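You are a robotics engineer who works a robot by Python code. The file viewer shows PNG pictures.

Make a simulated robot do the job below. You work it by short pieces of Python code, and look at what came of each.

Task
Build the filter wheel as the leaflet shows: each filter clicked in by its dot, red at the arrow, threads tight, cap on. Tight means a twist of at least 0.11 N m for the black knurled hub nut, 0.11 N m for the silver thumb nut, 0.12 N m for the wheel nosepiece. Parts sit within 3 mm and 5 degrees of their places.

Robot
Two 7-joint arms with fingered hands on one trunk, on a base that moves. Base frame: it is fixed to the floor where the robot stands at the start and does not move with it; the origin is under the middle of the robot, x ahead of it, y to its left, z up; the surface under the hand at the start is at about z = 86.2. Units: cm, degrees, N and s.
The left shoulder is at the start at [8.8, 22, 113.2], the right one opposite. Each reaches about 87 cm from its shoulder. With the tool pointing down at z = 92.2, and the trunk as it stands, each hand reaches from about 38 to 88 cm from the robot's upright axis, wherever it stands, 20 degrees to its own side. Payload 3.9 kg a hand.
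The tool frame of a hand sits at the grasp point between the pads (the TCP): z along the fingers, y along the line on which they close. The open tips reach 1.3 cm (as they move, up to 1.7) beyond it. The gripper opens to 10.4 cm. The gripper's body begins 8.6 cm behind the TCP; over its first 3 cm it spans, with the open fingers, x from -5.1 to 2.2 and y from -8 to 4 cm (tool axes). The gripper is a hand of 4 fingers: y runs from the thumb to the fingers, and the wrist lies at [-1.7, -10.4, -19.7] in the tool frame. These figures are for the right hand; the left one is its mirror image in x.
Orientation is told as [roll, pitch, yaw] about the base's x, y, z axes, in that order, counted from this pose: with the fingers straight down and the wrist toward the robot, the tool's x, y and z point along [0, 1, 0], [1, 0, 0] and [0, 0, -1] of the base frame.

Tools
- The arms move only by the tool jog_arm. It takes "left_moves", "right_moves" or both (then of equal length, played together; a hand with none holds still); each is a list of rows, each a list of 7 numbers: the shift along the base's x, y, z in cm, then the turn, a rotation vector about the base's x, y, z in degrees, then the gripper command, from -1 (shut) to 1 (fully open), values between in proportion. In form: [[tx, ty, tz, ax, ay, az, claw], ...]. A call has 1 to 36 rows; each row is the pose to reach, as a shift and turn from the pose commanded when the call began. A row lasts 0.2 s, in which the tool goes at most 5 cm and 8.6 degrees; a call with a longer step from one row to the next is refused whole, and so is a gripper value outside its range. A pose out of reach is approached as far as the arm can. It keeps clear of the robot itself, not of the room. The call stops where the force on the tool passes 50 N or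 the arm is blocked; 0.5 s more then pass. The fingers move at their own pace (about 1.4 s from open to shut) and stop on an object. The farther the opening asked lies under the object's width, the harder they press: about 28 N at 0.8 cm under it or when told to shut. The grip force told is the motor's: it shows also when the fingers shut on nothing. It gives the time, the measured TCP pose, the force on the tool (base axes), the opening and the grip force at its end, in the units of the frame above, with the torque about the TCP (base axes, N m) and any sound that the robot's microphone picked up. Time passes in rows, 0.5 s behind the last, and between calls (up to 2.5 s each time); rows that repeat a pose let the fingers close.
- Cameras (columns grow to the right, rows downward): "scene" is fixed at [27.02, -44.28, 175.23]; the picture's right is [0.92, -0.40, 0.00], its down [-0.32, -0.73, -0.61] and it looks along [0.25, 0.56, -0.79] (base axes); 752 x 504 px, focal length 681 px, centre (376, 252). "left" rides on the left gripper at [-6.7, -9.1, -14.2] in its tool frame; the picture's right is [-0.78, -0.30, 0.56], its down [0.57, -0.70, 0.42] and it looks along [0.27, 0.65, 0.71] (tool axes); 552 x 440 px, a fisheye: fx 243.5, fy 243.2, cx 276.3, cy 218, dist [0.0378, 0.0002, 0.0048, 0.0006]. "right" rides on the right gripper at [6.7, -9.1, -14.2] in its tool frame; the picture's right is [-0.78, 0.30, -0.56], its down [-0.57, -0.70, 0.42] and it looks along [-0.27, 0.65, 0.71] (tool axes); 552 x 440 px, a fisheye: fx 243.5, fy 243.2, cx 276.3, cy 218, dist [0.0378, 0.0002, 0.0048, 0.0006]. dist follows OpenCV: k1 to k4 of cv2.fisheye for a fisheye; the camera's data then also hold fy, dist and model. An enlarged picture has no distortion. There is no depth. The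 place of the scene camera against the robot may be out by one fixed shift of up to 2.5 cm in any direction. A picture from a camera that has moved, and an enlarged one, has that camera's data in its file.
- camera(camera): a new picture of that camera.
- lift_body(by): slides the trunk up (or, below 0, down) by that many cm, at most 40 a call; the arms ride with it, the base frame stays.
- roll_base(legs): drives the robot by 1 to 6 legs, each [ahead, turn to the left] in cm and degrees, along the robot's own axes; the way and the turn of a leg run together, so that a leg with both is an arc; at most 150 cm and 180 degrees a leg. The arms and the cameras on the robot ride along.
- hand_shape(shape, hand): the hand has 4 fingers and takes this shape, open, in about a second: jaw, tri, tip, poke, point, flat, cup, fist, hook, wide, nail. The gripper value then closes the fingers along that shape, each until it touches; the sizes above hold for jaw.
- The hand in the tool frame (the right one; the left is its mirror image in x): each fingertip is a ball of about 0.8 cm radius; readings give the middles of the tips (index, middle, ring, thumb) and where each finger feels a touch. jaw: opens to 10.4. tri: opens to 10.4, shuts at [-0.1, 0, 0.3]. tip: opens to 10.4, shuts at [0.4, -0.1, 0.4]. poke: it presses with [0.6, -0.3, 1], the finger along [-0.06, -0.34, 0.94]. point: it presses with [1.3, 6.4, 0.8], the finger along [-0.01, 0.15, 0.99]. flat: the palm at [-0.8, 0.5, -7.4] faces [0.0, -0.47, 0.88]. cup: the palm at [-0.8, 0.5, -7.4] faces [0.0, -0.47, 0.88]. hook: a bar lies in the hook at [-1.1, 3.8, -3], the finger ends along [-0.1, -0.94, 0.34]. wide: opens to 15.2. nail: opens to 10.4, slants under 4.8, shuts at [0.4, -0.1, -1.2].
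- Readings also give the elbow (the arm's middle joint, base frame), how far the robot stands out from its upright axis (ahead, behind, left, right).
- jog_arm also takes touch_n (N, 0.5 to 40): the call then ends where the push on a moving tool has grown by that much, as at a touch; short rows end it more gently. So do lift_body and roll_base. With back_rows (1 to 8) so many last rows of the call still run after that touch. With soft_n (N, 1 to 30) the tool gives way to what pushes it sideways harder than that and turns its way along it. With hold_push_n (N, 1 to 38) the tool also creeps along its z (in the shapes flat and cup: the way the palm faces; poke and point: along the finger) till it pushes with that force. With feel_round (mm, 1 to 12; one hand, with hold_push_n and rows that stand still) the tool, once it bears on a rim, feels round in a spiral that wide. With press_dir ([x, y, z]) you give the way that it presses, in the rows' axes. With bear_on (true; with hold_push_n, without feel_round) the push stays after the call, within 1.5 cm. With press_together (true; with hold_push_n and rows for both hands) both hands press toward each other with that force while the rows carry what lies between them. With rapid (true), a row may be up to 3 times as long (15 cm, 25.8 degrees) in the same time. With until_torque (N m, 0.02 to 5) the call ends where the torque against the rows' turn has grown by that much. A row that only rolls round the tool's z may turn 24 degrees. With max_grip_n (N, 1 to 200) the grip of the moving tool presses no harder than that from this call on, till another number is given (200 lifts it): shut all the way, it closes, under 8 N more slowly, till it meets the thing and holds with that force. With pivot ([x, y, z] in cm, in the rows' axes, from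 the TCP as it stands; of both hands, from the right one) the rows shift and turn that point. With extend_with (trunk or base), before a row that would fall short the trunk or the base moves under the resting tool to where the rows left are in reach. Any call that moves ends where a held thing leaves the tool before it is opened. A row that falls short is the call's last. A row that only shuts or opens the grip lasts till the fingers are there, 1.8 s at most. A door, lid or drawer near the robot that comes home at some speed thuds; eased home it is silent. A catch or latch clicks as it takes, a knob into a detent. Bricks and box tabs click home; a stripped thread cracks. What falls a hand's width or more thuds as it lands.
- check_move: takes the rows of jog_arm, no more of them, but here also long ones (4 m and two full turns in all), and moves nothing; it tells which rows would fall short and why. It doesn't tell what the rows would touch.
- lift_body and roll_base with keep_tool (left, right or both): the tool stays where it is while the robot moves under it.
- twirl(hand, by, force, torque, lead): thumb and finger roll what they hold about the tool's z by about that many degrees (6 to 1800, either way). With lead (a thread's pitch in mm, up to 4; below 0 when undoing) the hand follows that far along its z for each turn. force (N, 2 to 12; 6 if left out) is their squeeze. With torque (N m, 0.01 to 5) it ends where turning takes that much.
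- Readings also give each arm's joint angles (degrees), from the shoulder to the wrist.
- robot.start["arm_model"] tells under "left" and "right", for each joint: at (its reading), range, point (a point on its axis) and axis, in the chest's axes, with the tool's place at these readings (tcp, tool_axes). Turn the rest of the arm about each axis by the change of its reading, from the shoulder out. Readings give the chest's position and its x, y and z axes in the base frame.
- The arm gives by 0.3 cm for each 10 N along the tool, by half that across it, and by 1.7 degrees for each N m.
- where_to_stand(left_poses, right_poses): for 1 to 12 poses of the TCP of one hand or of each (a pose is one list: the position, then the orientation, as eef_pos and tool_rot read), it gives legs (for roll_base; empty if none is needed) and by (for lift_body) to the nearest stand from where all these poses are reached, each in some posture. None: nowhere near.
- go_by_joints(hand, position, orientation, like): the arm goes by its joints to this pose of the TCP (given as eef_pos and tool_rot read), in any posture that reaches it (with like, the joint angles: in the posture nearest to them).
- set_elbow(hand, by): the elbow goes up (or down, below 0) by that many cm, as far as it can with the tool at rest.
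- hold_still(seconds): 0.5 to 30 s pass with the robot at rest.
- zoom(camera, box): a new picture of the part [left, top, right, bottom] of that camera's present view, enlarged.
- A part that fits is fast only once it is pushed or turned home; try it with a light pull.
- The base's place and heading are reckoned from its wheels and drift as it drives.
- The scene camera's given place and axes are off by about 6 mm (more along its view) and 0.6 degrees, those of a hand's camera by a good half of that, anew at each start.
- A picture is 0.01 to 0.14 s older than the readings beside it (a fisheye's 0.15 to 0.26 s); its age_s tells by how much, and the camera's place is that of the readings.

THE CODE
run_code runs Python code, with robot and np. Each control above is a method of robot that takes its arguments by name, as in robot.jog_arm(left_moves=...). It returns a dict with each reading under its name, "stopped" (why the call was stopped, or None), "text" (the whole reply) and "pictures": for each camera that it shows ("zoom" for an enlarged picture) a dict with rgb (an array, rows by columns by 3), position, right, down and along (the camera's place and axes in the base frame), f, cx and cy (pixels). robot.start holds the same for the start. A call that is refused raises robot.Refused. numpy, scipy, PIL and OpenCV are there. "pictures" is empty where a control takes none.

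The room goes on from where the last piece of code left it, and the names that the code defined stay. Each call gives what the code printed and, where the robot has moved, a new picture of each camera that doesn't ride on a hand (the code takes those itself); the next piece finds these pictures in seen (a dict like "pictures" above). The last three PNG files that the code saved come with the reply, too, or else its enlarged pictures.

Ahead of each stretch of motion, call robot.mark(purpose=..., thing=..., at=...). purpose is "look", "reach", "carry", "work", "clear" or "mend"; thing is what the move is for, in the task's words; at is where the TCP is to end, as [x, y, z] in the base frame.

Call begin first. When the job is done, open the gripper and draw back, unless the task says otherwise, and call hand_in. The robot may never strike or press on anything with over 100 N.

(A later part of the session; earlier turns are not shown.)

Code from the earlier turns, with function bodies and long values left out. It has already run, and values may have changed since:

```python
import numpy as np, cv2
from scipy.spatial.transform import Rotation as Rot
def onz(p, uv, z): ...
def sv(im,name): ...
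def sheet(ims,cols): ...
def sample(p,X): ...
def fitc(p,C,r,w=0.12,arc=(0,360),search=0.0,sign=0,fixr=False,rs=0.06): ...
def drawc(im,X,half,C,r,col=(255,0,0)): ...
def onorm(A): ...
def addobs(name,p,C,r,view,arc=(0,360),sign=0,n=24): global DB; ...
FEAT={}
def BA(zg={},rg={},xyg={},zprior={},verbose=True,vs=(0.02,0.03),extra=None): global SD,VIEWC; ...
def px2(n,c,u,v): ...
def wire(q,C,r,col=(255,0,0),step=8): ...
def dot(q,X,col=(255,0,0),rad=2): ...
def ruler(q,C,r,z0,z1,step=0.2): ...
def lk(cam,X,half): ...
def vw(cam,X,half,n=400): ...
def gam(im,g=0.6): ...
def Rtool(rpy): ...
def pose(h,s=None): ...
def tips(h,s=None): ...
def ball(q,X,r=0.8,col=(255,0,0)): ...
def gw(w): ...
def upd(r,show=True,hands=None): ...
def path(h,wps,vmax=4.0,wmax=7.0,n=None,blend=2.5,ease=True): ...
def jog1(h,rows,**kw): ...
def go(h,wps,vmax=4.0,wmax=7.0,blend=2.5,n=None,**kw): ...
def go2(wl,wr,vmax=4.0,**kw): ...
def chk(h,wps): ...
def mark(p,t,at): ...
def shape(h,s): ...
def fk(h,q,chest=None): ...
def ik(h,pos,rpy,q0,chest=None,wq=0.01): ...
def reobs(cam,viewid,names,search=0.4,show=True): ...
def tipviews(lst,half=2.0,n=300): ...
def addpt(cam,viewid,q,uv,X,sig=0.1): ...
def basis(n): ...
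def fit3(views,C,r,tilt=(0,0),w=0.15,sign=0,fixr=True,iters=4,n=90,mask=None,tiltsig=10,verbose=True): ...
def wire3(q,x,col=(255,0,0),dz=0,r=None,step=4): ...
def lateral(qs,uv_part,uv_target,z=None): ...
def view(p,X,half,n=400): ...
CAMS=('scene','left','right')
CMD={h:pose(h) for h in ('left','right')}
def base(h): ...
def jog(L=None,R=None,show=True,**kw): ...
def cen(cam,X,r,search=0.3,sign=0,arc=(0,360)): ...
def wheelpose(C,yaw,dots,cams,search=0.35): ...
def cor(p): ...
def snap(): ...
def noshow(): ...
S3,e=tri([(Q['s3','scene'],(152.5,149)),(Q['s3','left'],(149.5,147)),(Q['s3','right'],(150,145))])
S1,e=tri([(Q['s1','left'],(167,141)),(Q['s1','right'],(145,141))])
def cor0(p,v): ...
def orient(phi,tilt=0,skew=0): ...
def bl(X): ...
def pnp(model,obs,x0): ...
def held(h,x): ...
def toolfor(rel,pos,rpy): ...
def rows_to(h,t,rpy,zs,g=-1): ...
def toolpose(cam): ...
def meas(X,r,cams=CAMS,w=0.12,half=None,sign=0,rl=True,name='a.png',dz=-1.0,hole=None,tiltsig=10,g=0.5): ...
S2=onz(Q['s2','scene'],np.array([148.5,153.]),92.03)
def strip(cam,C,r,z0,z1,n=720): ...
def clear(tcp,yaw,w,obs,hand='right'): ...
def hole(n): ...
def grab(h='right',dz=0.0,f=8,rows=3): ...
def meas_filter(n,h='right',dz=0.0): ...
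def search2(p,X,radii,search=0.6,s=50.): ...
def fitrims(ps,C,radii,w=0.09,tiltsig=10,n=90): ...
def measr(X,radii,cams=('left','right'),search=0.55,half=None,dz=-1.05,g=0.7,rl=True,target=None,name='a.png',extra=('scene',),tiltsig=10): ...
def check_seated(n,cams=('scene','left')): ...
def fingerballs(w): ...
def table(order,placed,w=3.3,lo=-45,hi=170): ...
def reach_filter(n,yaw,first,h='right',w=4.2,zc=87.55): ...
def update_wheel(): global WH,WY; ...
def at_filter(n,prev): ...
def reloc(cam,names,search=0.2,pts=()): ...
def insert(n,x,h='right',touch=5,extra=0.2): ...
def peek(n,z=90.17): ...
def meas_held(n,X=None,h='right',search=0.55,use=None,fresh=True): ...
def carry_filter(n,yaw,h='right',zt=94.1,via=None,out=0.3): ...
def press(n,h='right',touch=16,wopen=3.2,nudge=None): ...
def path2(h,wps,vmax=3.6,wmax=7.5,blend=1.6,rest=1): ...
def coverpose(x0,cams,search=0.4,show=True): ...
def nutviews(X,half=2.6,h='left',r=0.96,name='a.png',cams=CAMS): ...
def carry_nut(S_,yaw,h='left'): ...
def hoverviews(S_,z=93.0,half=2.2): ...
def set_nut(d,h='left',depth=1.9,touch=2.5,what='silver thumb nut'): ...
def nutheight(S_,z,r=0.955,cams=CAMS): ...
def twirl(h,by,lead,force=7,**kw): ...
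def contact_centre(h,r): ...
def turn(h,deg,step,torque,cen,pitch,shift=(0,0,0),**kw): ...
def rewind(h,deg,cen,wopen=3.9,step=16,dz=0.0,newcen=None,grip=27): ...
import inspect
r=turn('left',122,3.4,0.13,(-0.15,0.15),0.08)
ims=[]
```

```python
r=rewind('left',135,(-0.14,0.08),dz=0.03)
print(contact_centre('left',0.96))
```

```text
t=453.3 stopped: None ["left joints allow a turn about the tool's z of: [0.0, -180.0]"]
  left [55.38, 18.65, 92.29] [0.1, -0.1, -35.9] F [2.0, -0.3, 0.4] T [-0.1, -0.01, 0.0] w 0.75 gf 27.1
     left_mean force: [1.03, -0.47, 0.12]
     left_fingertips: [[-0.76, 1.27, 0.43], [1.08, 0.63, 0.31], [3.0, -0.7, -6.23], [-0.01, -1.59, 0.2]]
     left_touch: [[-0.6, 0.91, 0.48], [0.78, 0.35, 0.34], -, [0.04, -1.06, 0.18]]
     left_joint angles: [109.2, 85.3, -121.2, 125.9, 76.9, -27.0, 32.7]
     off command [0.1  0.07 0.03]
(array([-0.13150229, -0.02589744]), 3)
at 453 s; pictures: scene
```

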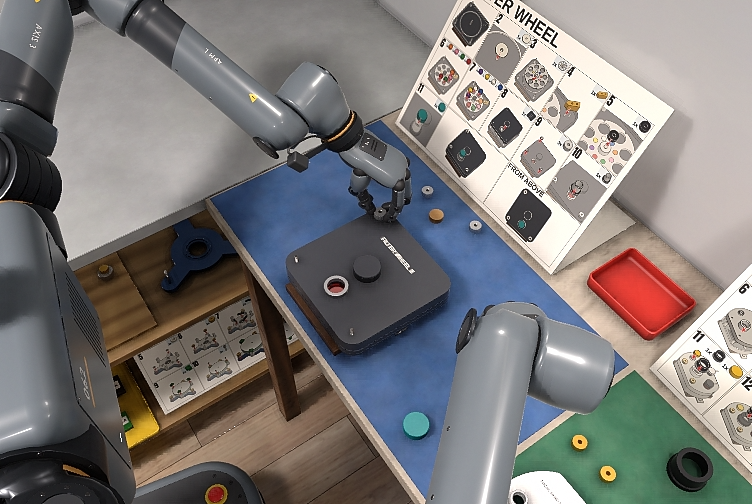

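```python
r=turn('left',140,3.9,0.13,(-0.13,0.03),0.08)
```

```text
t=460.9 stopped: None ["left joints allow a turn about the tool's z of: [50.0, -120.0]"]
  left [55.08, 18.27, 92.33] [0.4, -0.1, -175.8] F [-1.8, -2.7, -0.6] T [0.02, 0.11, 0.05] w 0.58 gf 26.8
     left_fingertips: [[-0.76, 1.27, 0.43], [1.06, 0.43, 0.38], [2.96, -0.36, -6.38], [-0.01, -1.59, 0.2]]
     left_touch: [[-0.59, 0.86, 0.53], [0.72, 0.28, 0.37], -, [-0.11, -0.93, 0.24]]
     left_joint angles: [90.2, 48.5, -86.6, 73.6, 129.3, -107.4, -131.9]
   centre (array([-0.19296607,  0.00673289]), 3)
at 461 s; pictures: scene
```

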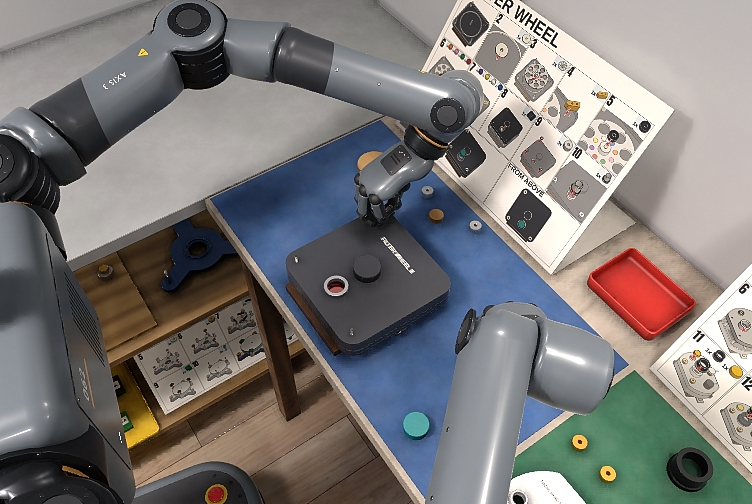

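```python
snap()
ims=[]
for c in CAMS:
    q=vw(c,np.r_[S1[:2],91.4],2.4,500)
    if q is None: ims.append(np.zeros((500,500,3),np.uint8)); continue
    q['rgb']=gam(q['rgb'],0.7); wire(q,np.r_[S1[:2],90.72],0.96,(0,255,0),6); wire(q,np.r_[S1[:2],92.13],0.96,(255,0,0),6); ims.append(q['rgb'])
sv(sheet(ims,3),'a.png')
```

```text
at 461 s; pictures: a.png
```

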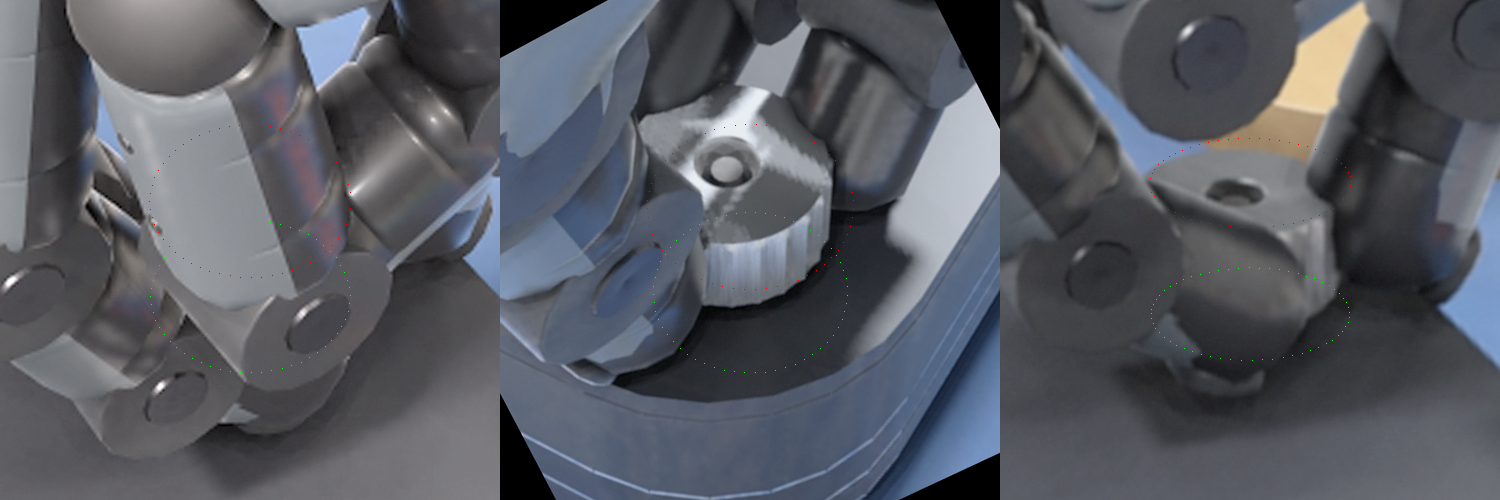

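```python
r=rewind('left',135,(-0.15,0.03),dz=0.0,newcen=(-0.12,0.1))
cc=contact_centre('left',0.96); print(cc)
```

```text
t=466.8 stopped: None ["left joints allow a turn about the tool's z of: [0.0, 0.0]"]
  left [55.13, 18.68, 92.33] [0.2, -0.1, -40.7] F [-1.0, 0.5, -0.1] T [-0.03, 0.0, 0.04] w 0.97 gf 18.7
     left_mean force: [0.01, 0.14, 0.02]
     left_fingertips: [[-0.8, 1.51, 0.42], [1.03, 1.12, 0.25], [3.03, -0.62, -5.97], [0.05, -1.27, 0.25]]
     left_touch: [[-0.54, 1.13, 0.44], [0.69, 0.76, 0.27], -, [0.11, -0.75, 0.28]]
     left_joint angles: [111.6, 84.6, -123.1, 124.8, 85.9, -25.0, 21.2]
     off command [0.09 0.11 0.  ]
(array([-0.11710025,  0.22447546]), 3)
at 467 s; pictures: scene
```

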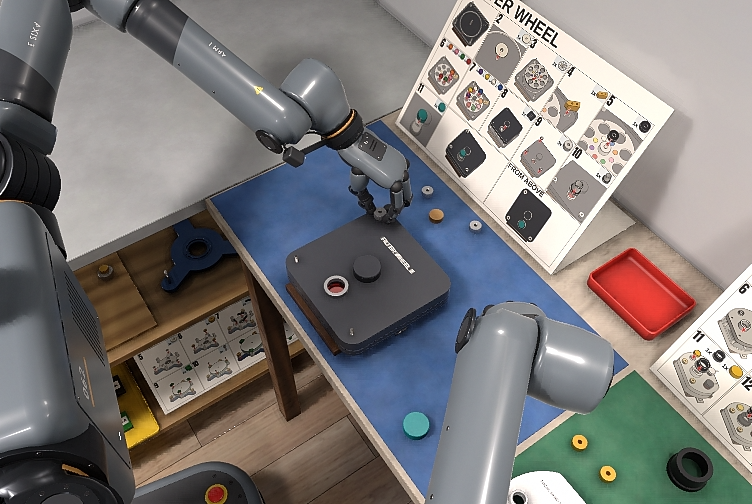

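```python
r=turn('left',135,3.8,0.13,(-0.12,0.2),0.08)
```

```text
t=475.5 stopped: stopped in row 34 (left hand): the torque grew by the amount asked; the commanded pose is now the measured one ["left joints allow a turn about the tool's z of: [60.0, -110.0]", 'stopped in row 34 (left hand): the torque grew by the amount asked; the commanded pose is now the measured one']
  left [55.75, 18.05, 92.22] [0.5, -0.1, -165.1] F [3.1, -2.9, 0.6] T [-0.02, 0.1, 0.11] w 0.66 gf 26.9
     left_fingertips: [[-0.82, 1.69, 0.51], [1.04, 0.5, 0.24], [2.97, -0.43, -6.36], [0.03, -1.08, 0.15]]
     left_touch: [[-0.7, 1.29, 0.51], [0.59, 0.4, 0.25], -, [-0.05, -0.56, 0.15]]
     left_joint angles: [90.0, 49.6, -86.7, 72.1, 132.7, -103.8, -124.6]
   centre (array([-0.36920032,  0.36626286]), 3)
at 475 s; pictures: scene
```

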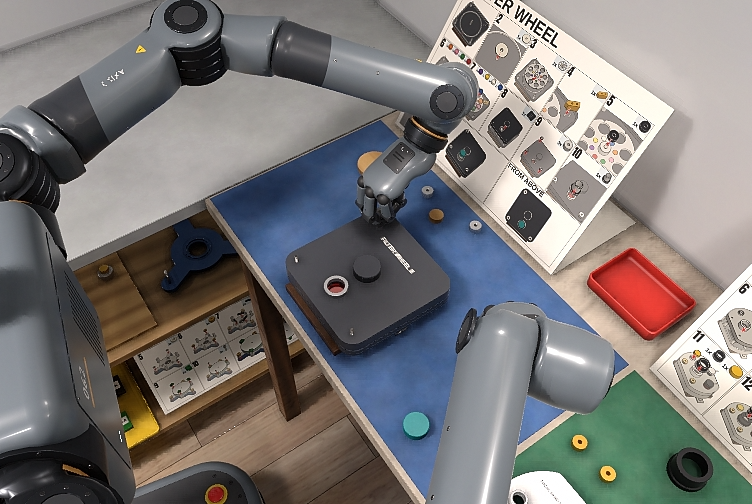

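```python
r=turn('left',16,1.6,0.06,(-0.33,0.33),0.0)
def tq(h,n=8):
    out=[]
    for i in range(n):
        rr=robot.camera(camera='scene')
        if h+'_torque' in rr: out.append(rr[h+'_torque'])
    return np.array(out)
print(tq('left',4))
```

```text
t=478.1 stopped: stopped in row 6 (left hand): the torque grew by the amount asked; the commanded pose is now the measured one ["left joints allow a turn about the tool's z of: [50.0, -120.0]", 'stopped in row 6 (left hand): the torque grew by the amount asked; the commanded pose is now the measured one']
  left [55.64, 18.03, 92.26] [0.4, -0.3, -173.3] F [1.7, -0.7, 1.1] T [0.01, 0.06, 0.15] w 0.65 gf 26.9
     left_fingertips: [[-0.82, 1.69, 0.51], [1.07, 0.62, 0.29], [2.97, -0.43, -6.36], [0.03, -1.08, 0.15]]
     left_touch: [[-0.7, 1.31, 0.48], [0.53, 0.47, 0.3], -, [-0.06, -0.61, 0.14]]
     left_joint angles: [89.9, 47.7, -86.2, 71.7, 129.7, -107.2, -130.4]
   centre (array([-0.41613267,  0.33761784]), 3)
[]
at 478 s; pictures: scene
```

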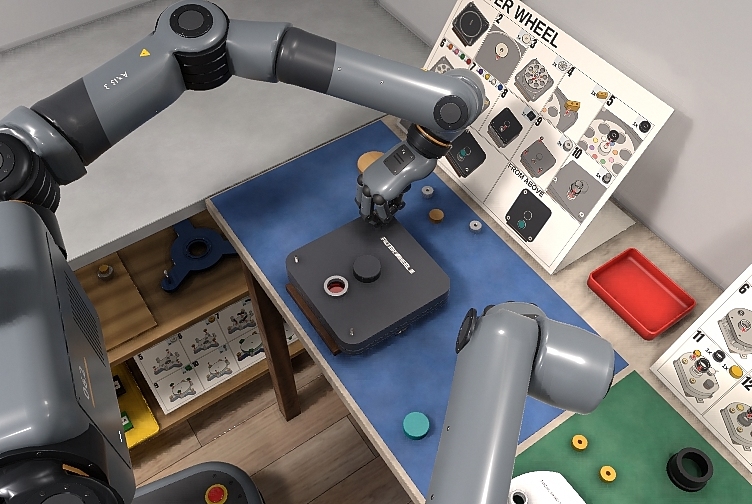

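```python
print(FEAT['nutA'],FEAT['nutC'],S2,S3)
o,R=pose('left')
def absrows(h,poses):
    o,R=CMD[h]; rows=[]
    for p,yaw in poses:
        Rn=Rtool([0,0,yaw]); rv=Rot.from_matrix(Rn@R.T).as_rotvec(degrees=True)
        rows.append(list(np.array(p)-o)+list(rv)+[0])
    return rows
A=np.r_[FEAT['nutA'][:2],87.55]
for y0 in (60,40,20):
    P=[(o+[0,0,4],-173),(np.r_[60,21,95],-120),(A+[0,0,4],-70),(A,-70),(A+[0,0,8],-60),(np.r_[S2[:2],95],0),(np.r_[S2[:2],92.4],y0)]+[(np.r_[S2[:2],92.4],y) for y in range(y0-20,-241,-20)]
    rr=robot.check_move(left_moves=absrows('left',P)); print(y0,[p[1] for p in P]); print(rr['text'][:900])
```

```text
[66.34966181 23.61180551 87.41412218  0.95587021] [70.11       13.57       87.41412218  0.95587021] [40.38100104 15.80658706 92.03      ] [43.24158087  0.86751561 92.03104606]
60 [-173, -120, -70, -70, -60, 0, 60, 40, 20, 0, -20, -40, -60, -80, -100, -120, -140, -160, -180, -200, -220, -240]
left hand would fall short: row 6, 7, 8, 9, 10, 11, 12, 13, 14 (row 6: joint 4 at its end (1 is at the shoulder); short by 8.2 cm and 18.0 degrees; another posture of the arm reaches the last pose; with extend_with the robot looks for a place from which the rows are in reach)
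left fingertips at the last pose, as now bent (base frame): [[40.2, 17.8, 91.9], [39.1, 15.9, 92.1], [38.0, 14.1, 98.8], [40.9, 15.0, 92.2]]
40 [-173, -120, -70, -70, -60, 0, 40, 20, 0, -20, -40, -60, -80, -100, -120, -140, -160, -180, -200, -220, -240]
left hand would fall short: row 6, 7, 8, 9, 10, 11, 12, 13 (row 6: joint 4 at its end (1 is at the shoulder); short by 8.2 cm and 18.0 degrees; another posture of the arm reaches the last pose; with extend_with the robot looks for a place from which the rows are in reach)
left fingertips at the last pose, as now bent (base frame): [[40.2, 17.8, 91.9], [39.1, 15.9, 92.1], [38.0, 14.1, 98.8], [40.9, 15.0, 92.2]]
20 [-173, -120, -70, -70, -60, 0, 20, 0, -20, -40, -60, -80, -100, -120, -140, -160, -180, -200, -220, -240]
left hand would fall short: row 6, 7, 8, 9, 10, 11, 12 (row 6: joint 4 at its end (1 is at the shoulder); short by 8.2 cm and 18.0 degrees; another posture of the arm reaches the last pose; with extend_with the robot looks for a place from which the rows are in reach)
left fingertips at the last pose, as now bent (base frame): [[40.2, 17.8, 91.9], [39.1, 15.9, 92.1], [38.0, 14.1, 98.8], [40.9, 15.0, 92.2]]
at 478 s; pictures: scene
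```

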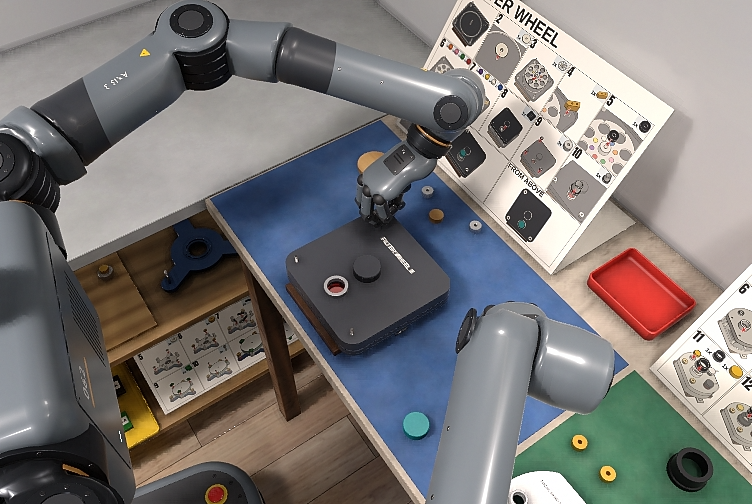

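```python
import re
for S_,nm in ((S2,'S2'),(S3,'S3')):
  for y0 in (-60,-75,-90,-100):
    P=[(o+[0,0,4],-173),(np.r_[60,21,95],-120),(A+[0,0,4],-70),(A,-70),(A+[0,0,8],-70),(np.r_[S_[:2],95],y0),(np.r_[S_[:2],92.4],y0)]+[(np.r_[S_[:2],92.4],y) for y in range(y0-15,-331,-15)]
    rr=robot.check_move(left_moves=absrows('left',P)); t=rr['text'].split('\n')[0]
    m=re.search(r'row ([\d, ]+)',t); bad=[P[int(k)-1][1] for k in m.group(1).replace(',',' ').split()] if m else []
    print(nm,y0,'bad yaws',bad,t[t.find('('):][:150])
C_=np.r_[FEAT['nutC'][:2],87.55]
for S_,nm in ((S3,'S3'),(np.array([43.98,8.76]),'ring')):
  for y0 in (120,150,180,210,240):
    P=[(np.r_[60,0,97],70),(np.r_[S_[:2],97],(70+y0)/2),(np.r_[S_[:2],92.4],y0)]+[(np.r_[S_[:2],92.4],y) for y in range(y0-15,-151,-15)]
    rr=robot.check_move(right_moves=absrows('right',P)); t=rr['text'].split('\n')[0]
    m=re.search(r'row ([\d, ]+)',t); bad=[P[int(k)-1][1] for k in m.group(1).replace(',',' ').split()] if m else []
    print('R',nm,y0,'bad yaws',bad,t[t.find('('):][:150])
```

```text
S2 -60 bad yaws [-60, -60, -75, -270, -285, -300, -315, -330] (row 6: joint 3, 4 at its end (1 is at the shoulder); short by 2.1 cm and 1.0 degrees; another posture of the arm reaches the last pose; with extend_w
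S2 -75 bad yaws [-270, -285, -300, -315, -330] (row 20: joint 6, 7 at its end (1 is at the shoulder); short by 0.0 cm and 4.0 degrees; another posture of the arm reaches the last pose; with extend_
S2 -90 bad yaws [-270, -285, -300, -315, -330] (row 19: joint 6, 7 at its end (1 is at the shoulder); short by 0.0 cm and 4.0 degrees; another posture of the arm reaches the last pose; with extend_
S2 -100 bad yaws [-280, -295, -310, -325] (row 19: joint 6, 7 at its end (1 is at the shoulder); short by 0.2 cm and 15.0 degrees; another posture of the arm reaches the last pose; with extend
S3 -60 bad yaws [-285, -300, -315, -330] (row 22: joint 6, 7 at its end (1 is at the shoulder); short by 0.2 cm and 12.0 degrees; another posture of the arm reaches the last pose; with extend
S3 -75 bad yaws [-285, -300, -315, -330] (row 21: joint 6, 7 at its end (1 is at the shoulder); short by 0.2 cm and 12.0 degrees; another posture of the arm reaches the last pose; with extend
S3 -90 bad yaws [-285, -300, -315, -330] (row 20: joint 6, 7 at its end (1 is at the shoulder); short by 0.2 cm and 12.0 degrees; another posture of the arm reaches the last pose; with extend
S3 -100 bad yaws [-280, -295, -310, -325] (row 19: joint 6, 7 at its end (1 is at the shoulder); short by 0.1 cm and 7.0 degrees; another posture of the arm reaches the last pose; with extend_
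R S3 120 bad yaws [-105] (row 18: the arm would meet the robot's body; short by 0.0 cm and 11.0 degrees; another posture of the arm reaches the last pose; with extend_with the
R S3 150 bad yaws [-105] (row 20: the arm would meet the robot's body; short by 0.0 cm and 11.0 degrees; another posture of the arm reaches the last pose; with extend_with the
R S3 180 bad yaws [-105] (row 22: the arm would meet the robot's body; short by 0.0 cm and 11.0 degrees; another posture of the arm reaches the last pose; with extend_with the
R S3 210 bad yaws [-105] (row 24: the arm would meet the robot's body; short by 0.0 cm and 11.0 degrees; another posture of the arm reaches the last pose; with extend_with the
R S3 240 bad yaws [-105] (row 26: the arm would meet the robot's body; short by 0.0 cm and 11.0 degrees; another posture of the arm reaches the last pose; with extend_with the
R ring 120 bad yaws [-90, -105, -120, -135, -150] (row 17: the arm would meet the robot's body; short by 0.0 cm and 7.0 degrees; the last pose is in reach with the trunk moved by 5.0 cm; with extend_w
R ring 150 bad yaws [-90, -105, -120, -135, -150] (row 19: the arm would meet the robot's body; short by 0.0 cm and 7.0 degrees; the last pose is in reach with the trunk moved by 5.0 cm; with extend_w
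R ring 180 bad yaws [-90, -105, -120, -135, -150] (row 21: the arm would meet the robot's body; short by 0.0 cm and 7.0 degrees; the last pose is in reach with the trunk moved by 5.0 cm; with extend_w
R ring 210 bad yaws [210, 195, 30, 15, 0, -15, -30, -45, -60, -75, -90, -105, -120, -135, -150] (row 3: the arm would meet the other arm; short by 2.2 cm and 34.0 degrees; the last pose is in reach with the trunk moved by 5.0 cm; with extend_with
R ring 240 bad yaws [240, 225, 210, 195, 180, 45, 30, 15, 0, -15, -30, -45, -60, -75, -90, -105, -120, -135, -150] (row 3: the arm would meet the other arm; short by 3.6 cm and 66.0 degrees; the last pose is in reach with the trunk moved by 5.0 cm; with extend_with
at 478 s; pictures: scene
```

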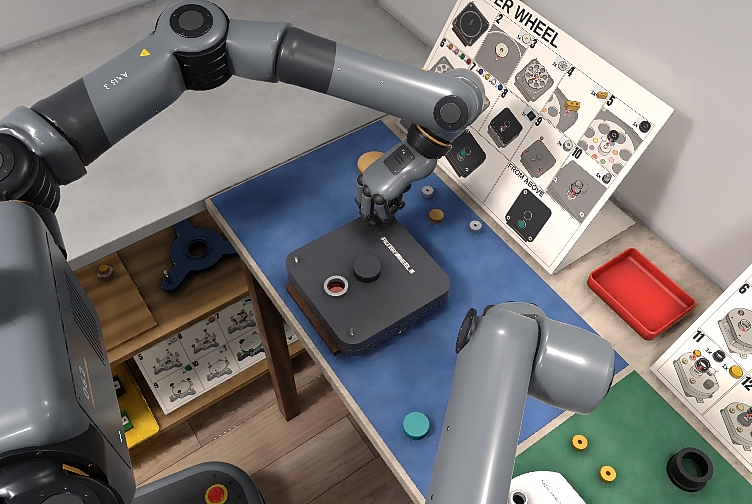

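```python
OFFT=np.array([-0.13,0.15,0])
CMD['left']=pose('left'); o,R=pose('left')
rpyA=[0,0,-72]; tA=np.r_[FEAT['nutA'][:2],87.58]-Rtool(rpyA)@OFFT
g=gw(3.8)
wps=[(o+[0,0,2.8],[0,0,-168],g),(np.r_[(o[:2]+tA[:2])/2,95.0],[0,0,-122],g),(tA+[0,0,4.5],[0,0,-76],g),(tA+[0,0,1.8],rpyA,g),(tA,rpyA,g)]
rows=path2('left',wps,vmax=2.8,wmax=8.0,blend=1.2,rest=1)
np.set_printoptions(suppress=True,linewidth=160,precision=2)
print(np.array(rows))
print(robot.check_move(left_moves=np.array(rows).tolist())['text'][:400])
snap(); q=vw('scene',np.r_[FEAT['nutA'][:2],87],9,700); wire(q,FEAT['nutA'][:3],0.96,(255,0,0),6); wire(q,FEAT['nutC'][:3],0.96,(255,0,0),6); sv(q['rgb'],'a.png')
```

```text
[[  0.     0.     1.23   0.19  -0.1    2.33  -0.68]
 [  0.32   0.17   2.8    0.45  -0.22   8.05  -0.27]
 [  1.24   0.66   2.79   0.46  -0.19  15.85  -0.27]
 [  2.15   1.15   2.78   0.48  -0.16  23.65  -0.27]
 [  3.07   1.64   2.77   0.49  -0.13  31.45  -0.27]
 [  3.98   2.13   2.76   0.5   -0.09  39.25  -0.27]
 [  4.9    2.62   2.75   0.51  -0.06  47.05  -0.27]
 [  5.81   3.11   2.51   0.52  -0.02  54.85  -0.27]
 [  6.73   3.59   2.02   0.53   0.01  62.66  -0.27]
 [  7.64   4.08   1.52   0.53   0.05  70.46  -0.27]
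 [  8.55   4.57   1.03   0.53   0.08  78.26  -0.27]
 [  9.47   5.06   0.53   0.54   0.12  86.06  -0.27]
 [ 10.38   5.55   0.04   0.54   0.16  93.86  -0.27]
 [ 10.79   5.76  -1.95   0.54   0.19  99.92  -0.27]
 [ 10.79   5.76  -3.86   0.54   0.2  101.3   -0.27]
 [ 10.79   5.76  -4.39   0.54   0.2  101.3   -0.27]
 [ 10.79   5.76  -4.61   0.54   0.2  101.3   -0.27]
 [ 10.79   5.76  -4.68   0.54   0.2  101.3   -0.27]]
every row is in reach
left fingertips at the last pose, as now bent (base frame): [[66.2, 22.0, 87.1], [67.6, 23.7, 87.3], [69.2, 25.2, 94.0], [66.1, 24.9, 87.4]]
at 478 s; pictures: scene, a.png
```

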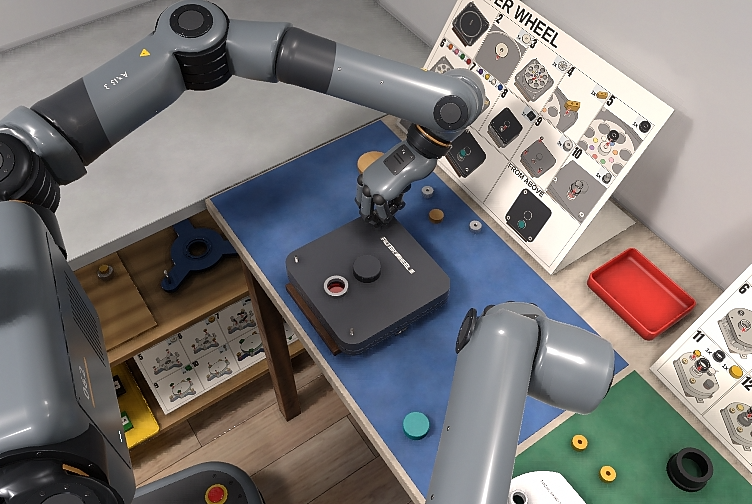

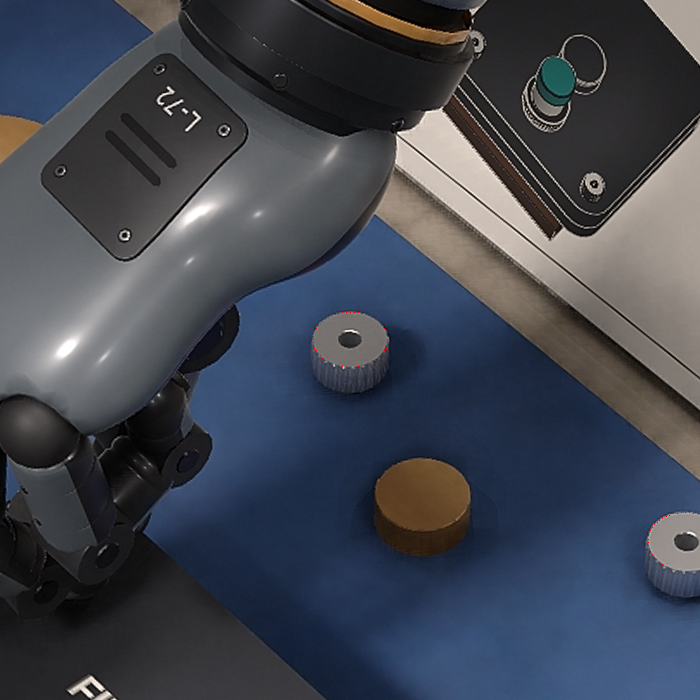

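```python
for z in (87.0,87.3):
    print(z,onz(q,(422,496),z),onz(q,(470,496),z))
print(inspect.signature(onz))
```

```text
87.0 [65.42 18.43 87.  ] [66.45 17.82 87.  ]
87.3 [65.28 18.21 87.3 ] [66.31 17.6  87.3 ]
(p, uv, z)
at 478 s; pictures: none, as the robot has not moved
```

```python
rpyA=[0,0,-58]; tA=np.r_[FEAT['nutA'][:2],87.58]-Rtool(rpyA)@OFFT
g=gw(3.6)
wps=[(o+[0,0,2.8],[0,0,-168],g),(np.r_[(o[:2]+tA[:2])/2,95.0],[0,0,-112],g),(tA+[0,0,4.8],[0,0,-62],g),(tA+[0,0,2.2],rpyA,g),(tA,rpyA,g)]
rows=np.array(path2('left',wps,vmax=2.4,wmax=8.0,blend=1.2,rest=1)); rows[:,6]=g
rows=np.r_[[[0,0,0,0,0,0,g]],rows]
mark('clear','silver thumb nut',o+[0,0,2.8])
r=jog1('left',rows[:1])
mark('reach','silver thumb nut',tA)
r=jog1('left',rows[1:])
snap(); nutviews(FEAT['nutA'][:3],3.2)
```

```text
t=479.6 stopped: None ["left joints allow a turn about the tool's z of: [50.0, -120.0]"]
  left [55.71, 18.18, 92.36] [0.3, -0.1, -173.5] F [0.0, -0.1, 0.0] T [0.0, 0.02, -0.02] w 3.56 gf 0.1
     left_mean force: [1.1, -0.53, 0.71]
     left_fingertips: [[-0.88, 2.59, 0.4], [1.14, 2.6, 0.42], [3.05, -0.66, -5.5], [0.03, -2.69, 0.3]]
     left_joint angles: [89.9, 47.9, -86.2, 72.0, 129.6, -107.1, -130.4]
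     off command [0.07 0.15 0.1 ]
t=484.1 stopped: None ["left joints allow a turn about the tool's z of: [50.0, -20.0]"]
  left [66.28, 23.95, 87.6] [0.1, 0.3, -58.2] F [1.0, 0.8, -0.5] T [0.0, 0.02, -0.02] w 3.59 gf 0.0
     left_fingertips: [[-0.88, 2.59, 0.4], [1.14, 2.6, 0.42], [2.99, -0.71, -5.45], [0.03, -2.69, 0.3]]
     left_joint angles: [90.2, 65.9, -100.8, 80.2, 134.6, -41.7, -46.6]
     off command [-0.1   0.14  0.02]
at 484 s; pictures: scene, a.png
```

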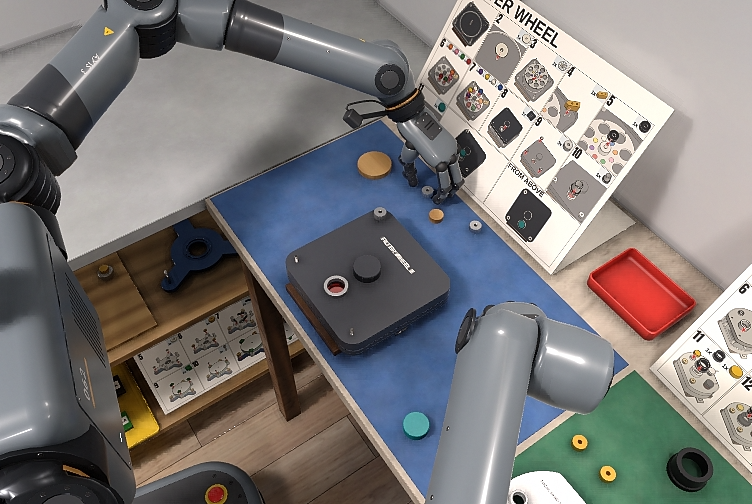

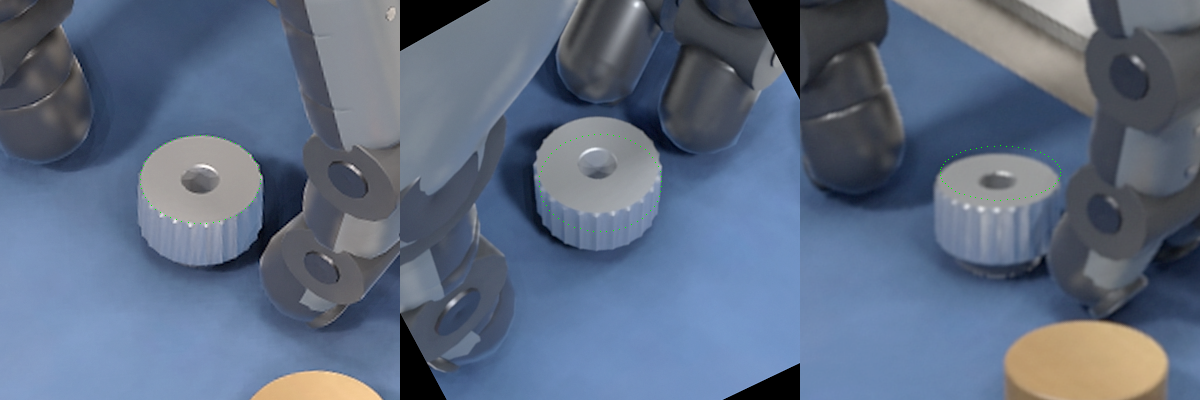

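```python
r=grab('left',0,9); print(contact_centre('left',0.96))
snap(); nutviews(FEAT['nutA'][:3],3.2)
```

```text
t=486.0 stopped: None ["left joints allow a turn about the tool's z of: [50.0, -20.0]"]
  left [66.29, 23.94, 87.58] [0.1, 0.3, -58.2] F [0.9, 0.5, -0.2] T [0.0, -0.01, -0.03] w 0.92 gf 6.9
     left_mean force: [0.05, 0.06, 0.24]
     left_fingertips: [[-0.79, 1.23, 0.45], [1.08, 0.67, 0.25], [3.05, -0.75, -5.85], [0.12, -1.73, 0.29]]
     left_touch: [[-0.54, 0.71, 0.4], [0.58, 0.36, 0.4], -, [-0.1, -1.15, 0.32]]
     left_joint angles: [90.2, 65.8, -100.8, 80.2, 134.6, -41.7, -46.6]
     off command [-0.09  0.13  0.  ]
(array([-0.21, -0.19]), 3)
at 486 s; pictures: scene, a.png
```

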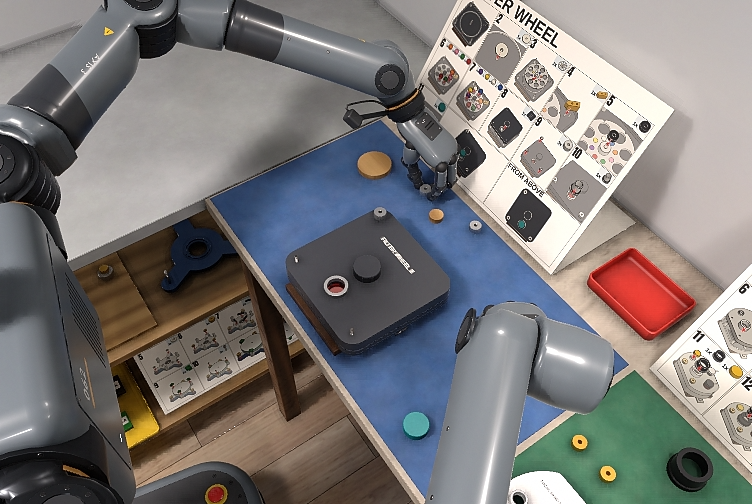

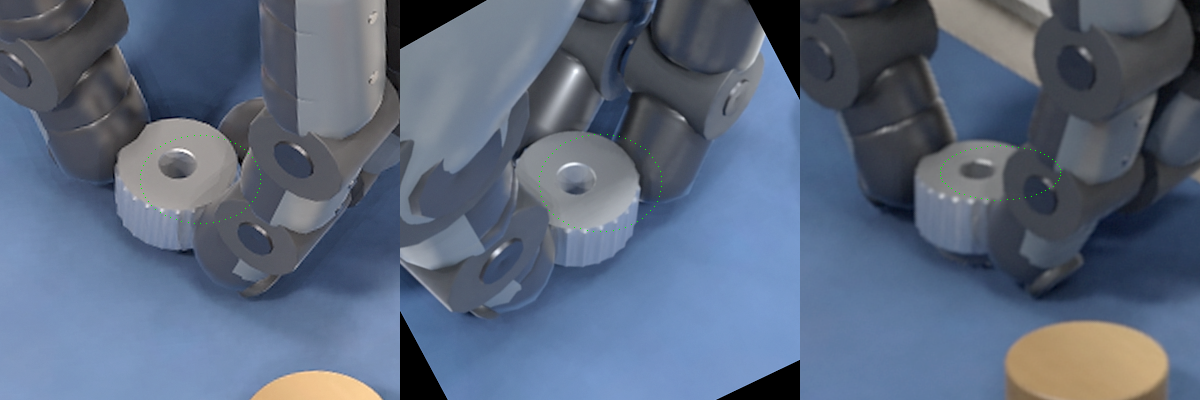

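```python
OFFT=np.array([-0.21,-0.19,0])
carry_nut(S2,-84)
QS=hoverviews(S2)
```

```text
t=489.7 stopped: None ["left joints allow a turn about the tool's z of: [180.0, -10.0]"]
  left [40.58, 15.63, 94.17] [-0.2, -0.2, -83.8] F [0.2, -0.3, 0.3] T [0.02, 0.02, -0.01] w 0.91 gf 9.6
     left_fingertips: [[-0.77, 1.34, 0.44], [1.08, 0.67, 0.25], [2.97, -0.45, -6.42], [-0.01, -1.7, 0.32]]
     left_touch: [[-0.62, 0.92, 0.35], [0.58, 0.36, 0.42], -, [-0.03, -0.94, 0.3]]
     left_joint angles: [103.5, 98.8, -103.3, 139.0, 125.8, -43.2, -41.5]
     off command [-0.12  0.12  0.16]
at 490 s; pictures: scene, a.png
```

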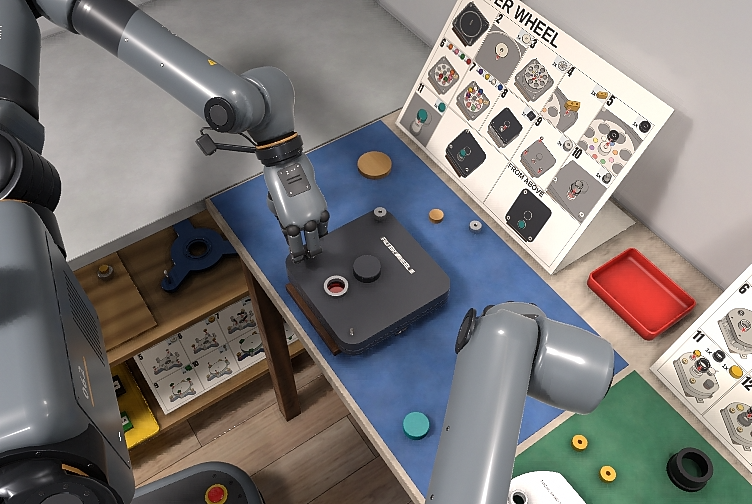

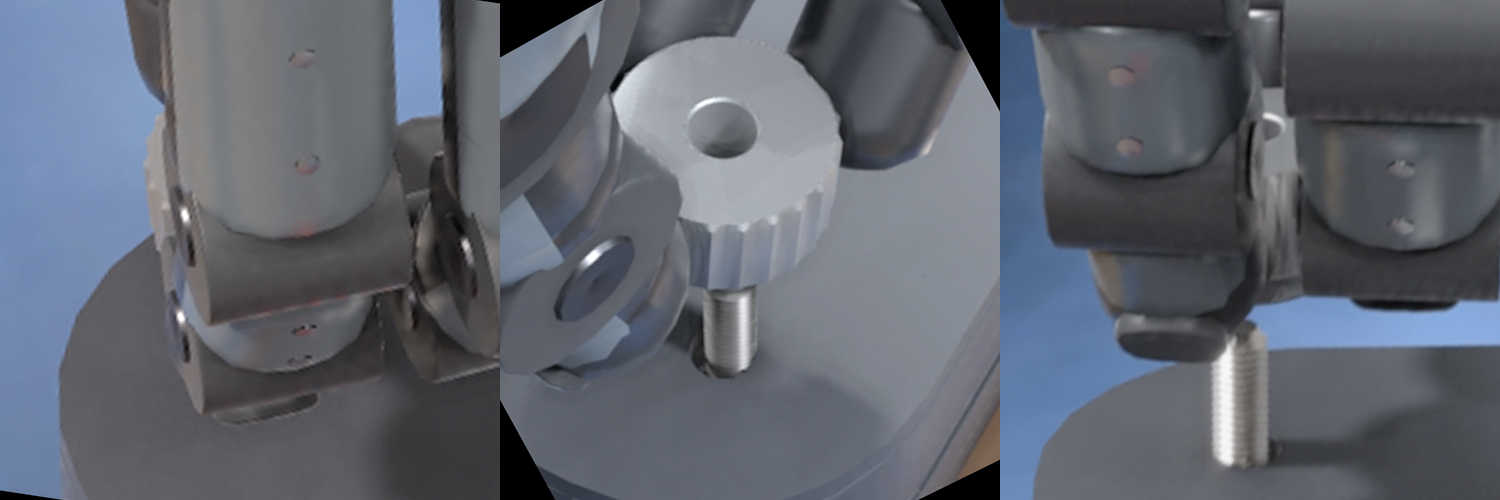

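```python
print(lateral(QS,[256,222,254],[250,231,240]))
for q in QS: print(q['position'],q['right'])
print(contact_centre('left',0.96))
q=vw('right',np.r_[S2[:2],93.4],1.3,600); sv(gam(q['rgb'],0.7),'a.png')
```

```text
(array([0.09, 0.04]), array([ 0.02, -0.01, -0.03]))
[ 26.65 -44.7  172.93] [ 0.98 -0.22  0.  ]
[ 33.06  24.42 108.87] [-0.76 -0.65  0.  ]
[ 46.34 -20.94 112.03] [ 0.99  0.16 -0.  ]
(array([-0.31, -0.  ]), 3)
at 490 s; pictures: a.png
```

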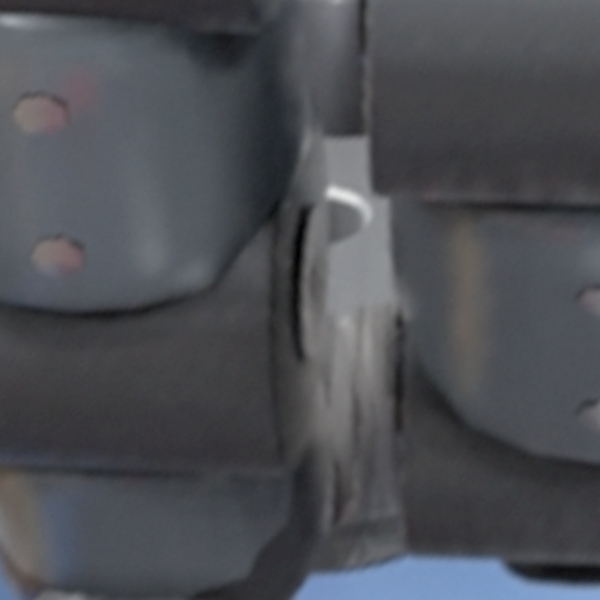

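```python
r=set_nut((0.11,0.0))
QS=hoverviews(S2,z=92.2)
```

```text
t=492.6 stopped: stopped in row 12 (left hand): the force on the tool changed by as much as was asked; the commanded pose now lies on the row's line, as far along as the tool got ["left joints allow a turn about the tool's z of: [180.0, -10.0]", "stopped in row 12 (left hand): the force on the tool changed by as much as was asked; the commanded pose now lies on the row's line, as far along as the tool got"]
  left [40.66, 15.47, 92.53] [-0.2, -0.2, -83.8] F [0.8, 0.2, 0.9] T [0.01, 0.02, -0.03] w 0.81 gf 8.8
     left_fingertips: [[-0.87, 1.38, 0.47], [1.17, 0.75, 0.43], [2.97, -0.45, -6.42], [-0.01, -1.7, 0.32]]
     left_touch: [[-0.5, 0.7, 0.38], [0.64, 0.47, 0.39], -, [-0.04, -1.09, 0.25]]
     left_joint angles: [101.6, 97.7, -104.1, 139.1, 123.7, -41.0, -41.6]
at 493 s; pictures: scene, a.png
```

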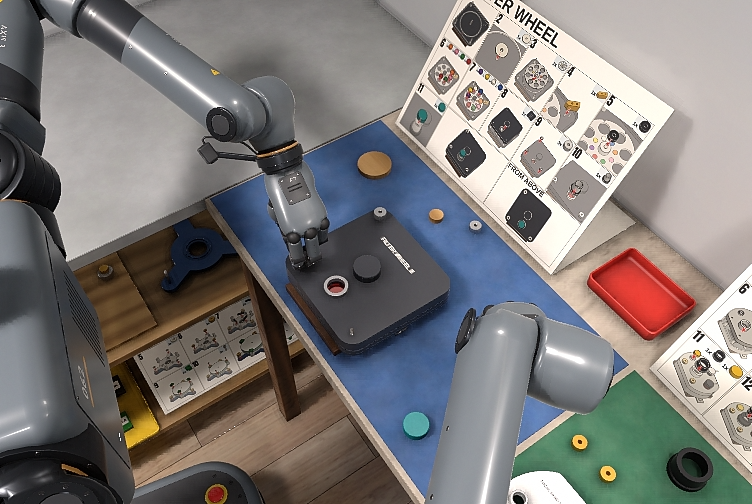

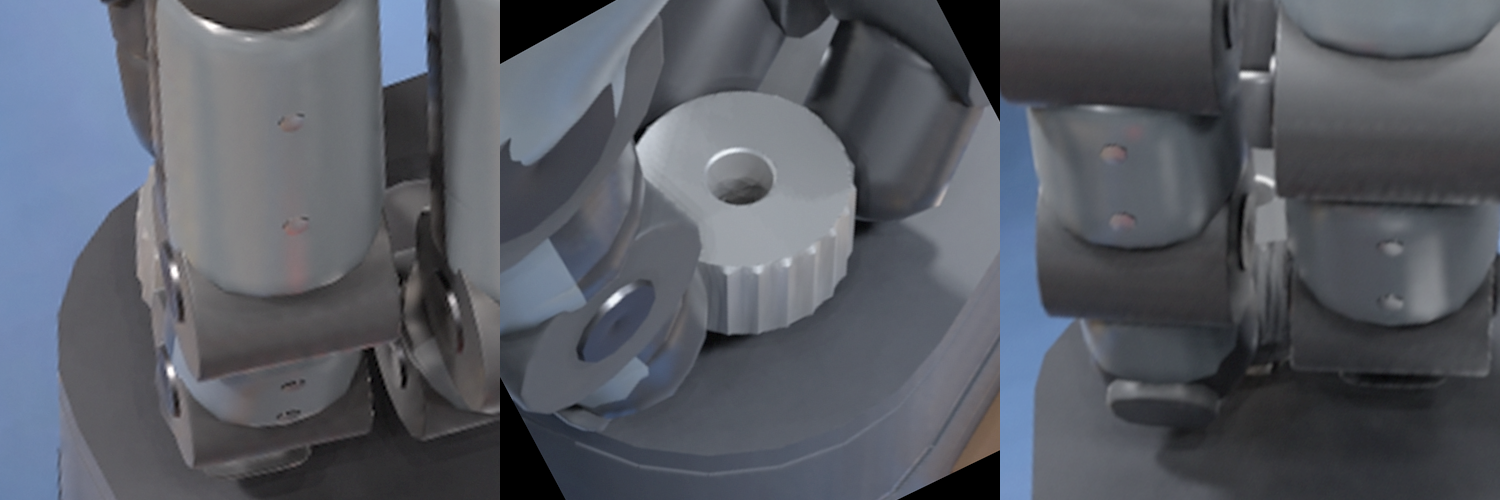

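```python
cc=contact_centre('left',0.96); print(cc)
mark('work','silver thumb nut',[40.5,15.7,92.4])
r=turn('left',168,8.0,0.12,(-0.22,-0.1),0.08,shift=(0,0,-0.06))
nutheight(S2,92.35)
```

```text
(array([-0.08, -0.15]), 3)
t=497.2 stopped: None ["left joints allow a turn about the tool's z of: [10.0, -170.0]"]
  left [40.14, 15.67, 92.47] [-0.2, -0.6, 108.0] F [-0.9, -0.3, 0.0] T [-0.01, -0.01, -0.02] w 0.93 gf 9.2
     left_fingertips: [[-0.75, 1.31, 0.39], [1.06, 0.71, 0.31], [2.97, -0.45, -6.42], [-0.01, -1.7, 0.32]]
     left_touch: [[-0.61, 0.81, 0.47], [0.64, 0.49, 0.3], -, [-0.11, -1.12, 0.38]]
     left_joint angles: [98.6, 59.3, -91.8, 131.5, 108.3, -107.5, -162.8]
   centre (array([-0.15, -0.1 ]), 3)
scene top z 92.38 side 0.01 score 1.55/0.46
left top z 92.46 side 0.31 score 2.30/0.53
right top z 92.13 side 0.53 score 0.72/0.41
at 497 s; pictures: scene, a.png
```

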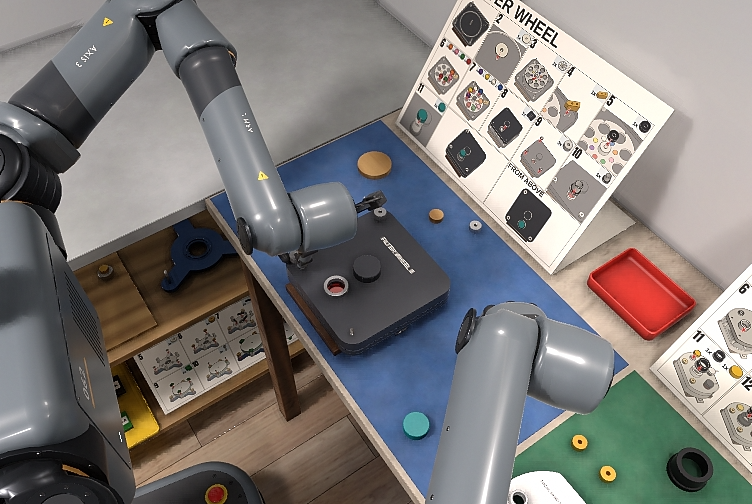

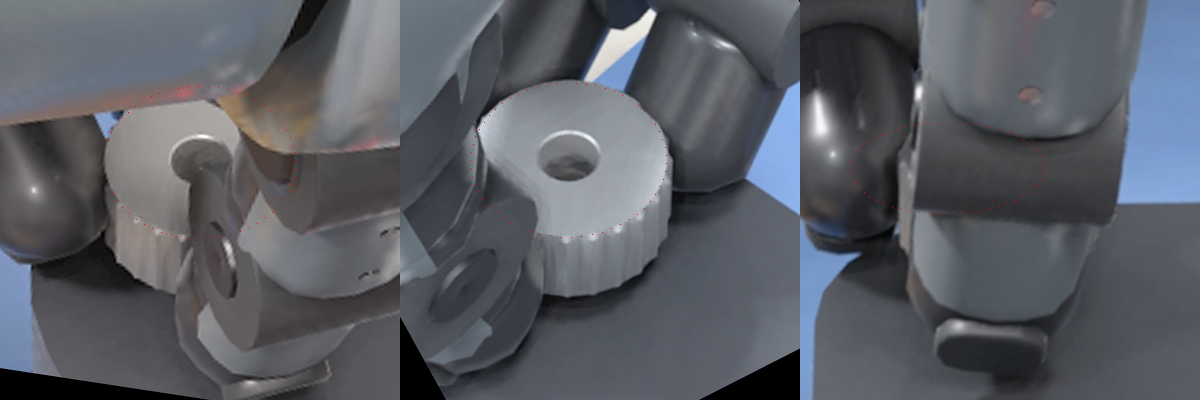

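```python
import io, contextlib
def stroke(h,deg,cen,grip=13,step=10.5,torque=0.1,pitch=0.08,dz=0.012,wopen=3.5,rstep=19,back=None):
    with contextlib.redirect_stdout(io.StringIO()):
        r0=rewind(h,deg if back is None else back,cen,wopen=wopen,step=rstep,dz=dz,grip=grip)
        if r0 is None or r0['stopped']: 
            bad=True
        else:
            bad=False; c0=contact_centre(h,0.96)
            r=turn(h,deg,step,torque,cen,pitch)
    if bad: print('rewind problem',r0 and r0['text']); return None
    print('t %.0f'%r['time_s'],'regrip F',r0[h+'_ft_force'],'gf',r0[h+'_gripper_force'],c0,'| end',r[h+'_eef_pos'],r[h+'_tool_rot'],'F',r[h+'_ft_force'],'T',r[h+'_torque'],contact_centre(h,0.96),r['stopped'])
    return r
for i in range(3):
    r=stroke('left',168,(-0.18,-0.1))
    if r is None or r['stopped']: break
nutheight(S2,92.28,cams=['scene','left'])
```

```text
t 508 regrip F [2.7, 2.2, -0.9] gf 13.7 (array([-0.11,  0.04]), 3) | end [40.11, 15.63, 92.47] [-0.1, -0.1, 107.9] F [0.1, -2.4, 0.2] T [0.01, 0.03, 0.0] (array([-0.31, -0.07]), 3) None
t 517 regrip F [-0.7, 4.3, 1.6] gf 12.9 (array([-0.09,  0.13]), 3) | end [40.33, 15.48, 92.37] [-0.2, 0.1, 108.2] F [4.9, -3.8, -0.6] T [0.02, -0.01, 0.0] (array([-0.11,  0.18]), 3) None
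t 529 regrip F [1.1, -1.0, -0.4] gf 13.0 (array([-0.13, -0.08]), 3) | end [40.11, 15.64, 92.5] [-0.2, -0.3, 108.0] F [-1.3, 0.5, 0.5] T [0.03, -0.02, 0.02] (array([-0.2 , -0.14]), 3) None
scene top z 92.26 side 0.05 score 1.49/0.50
left top z 92.32 side 0.30 score 2.08/0.55
at 529 s; pictures: scene, a.png
```

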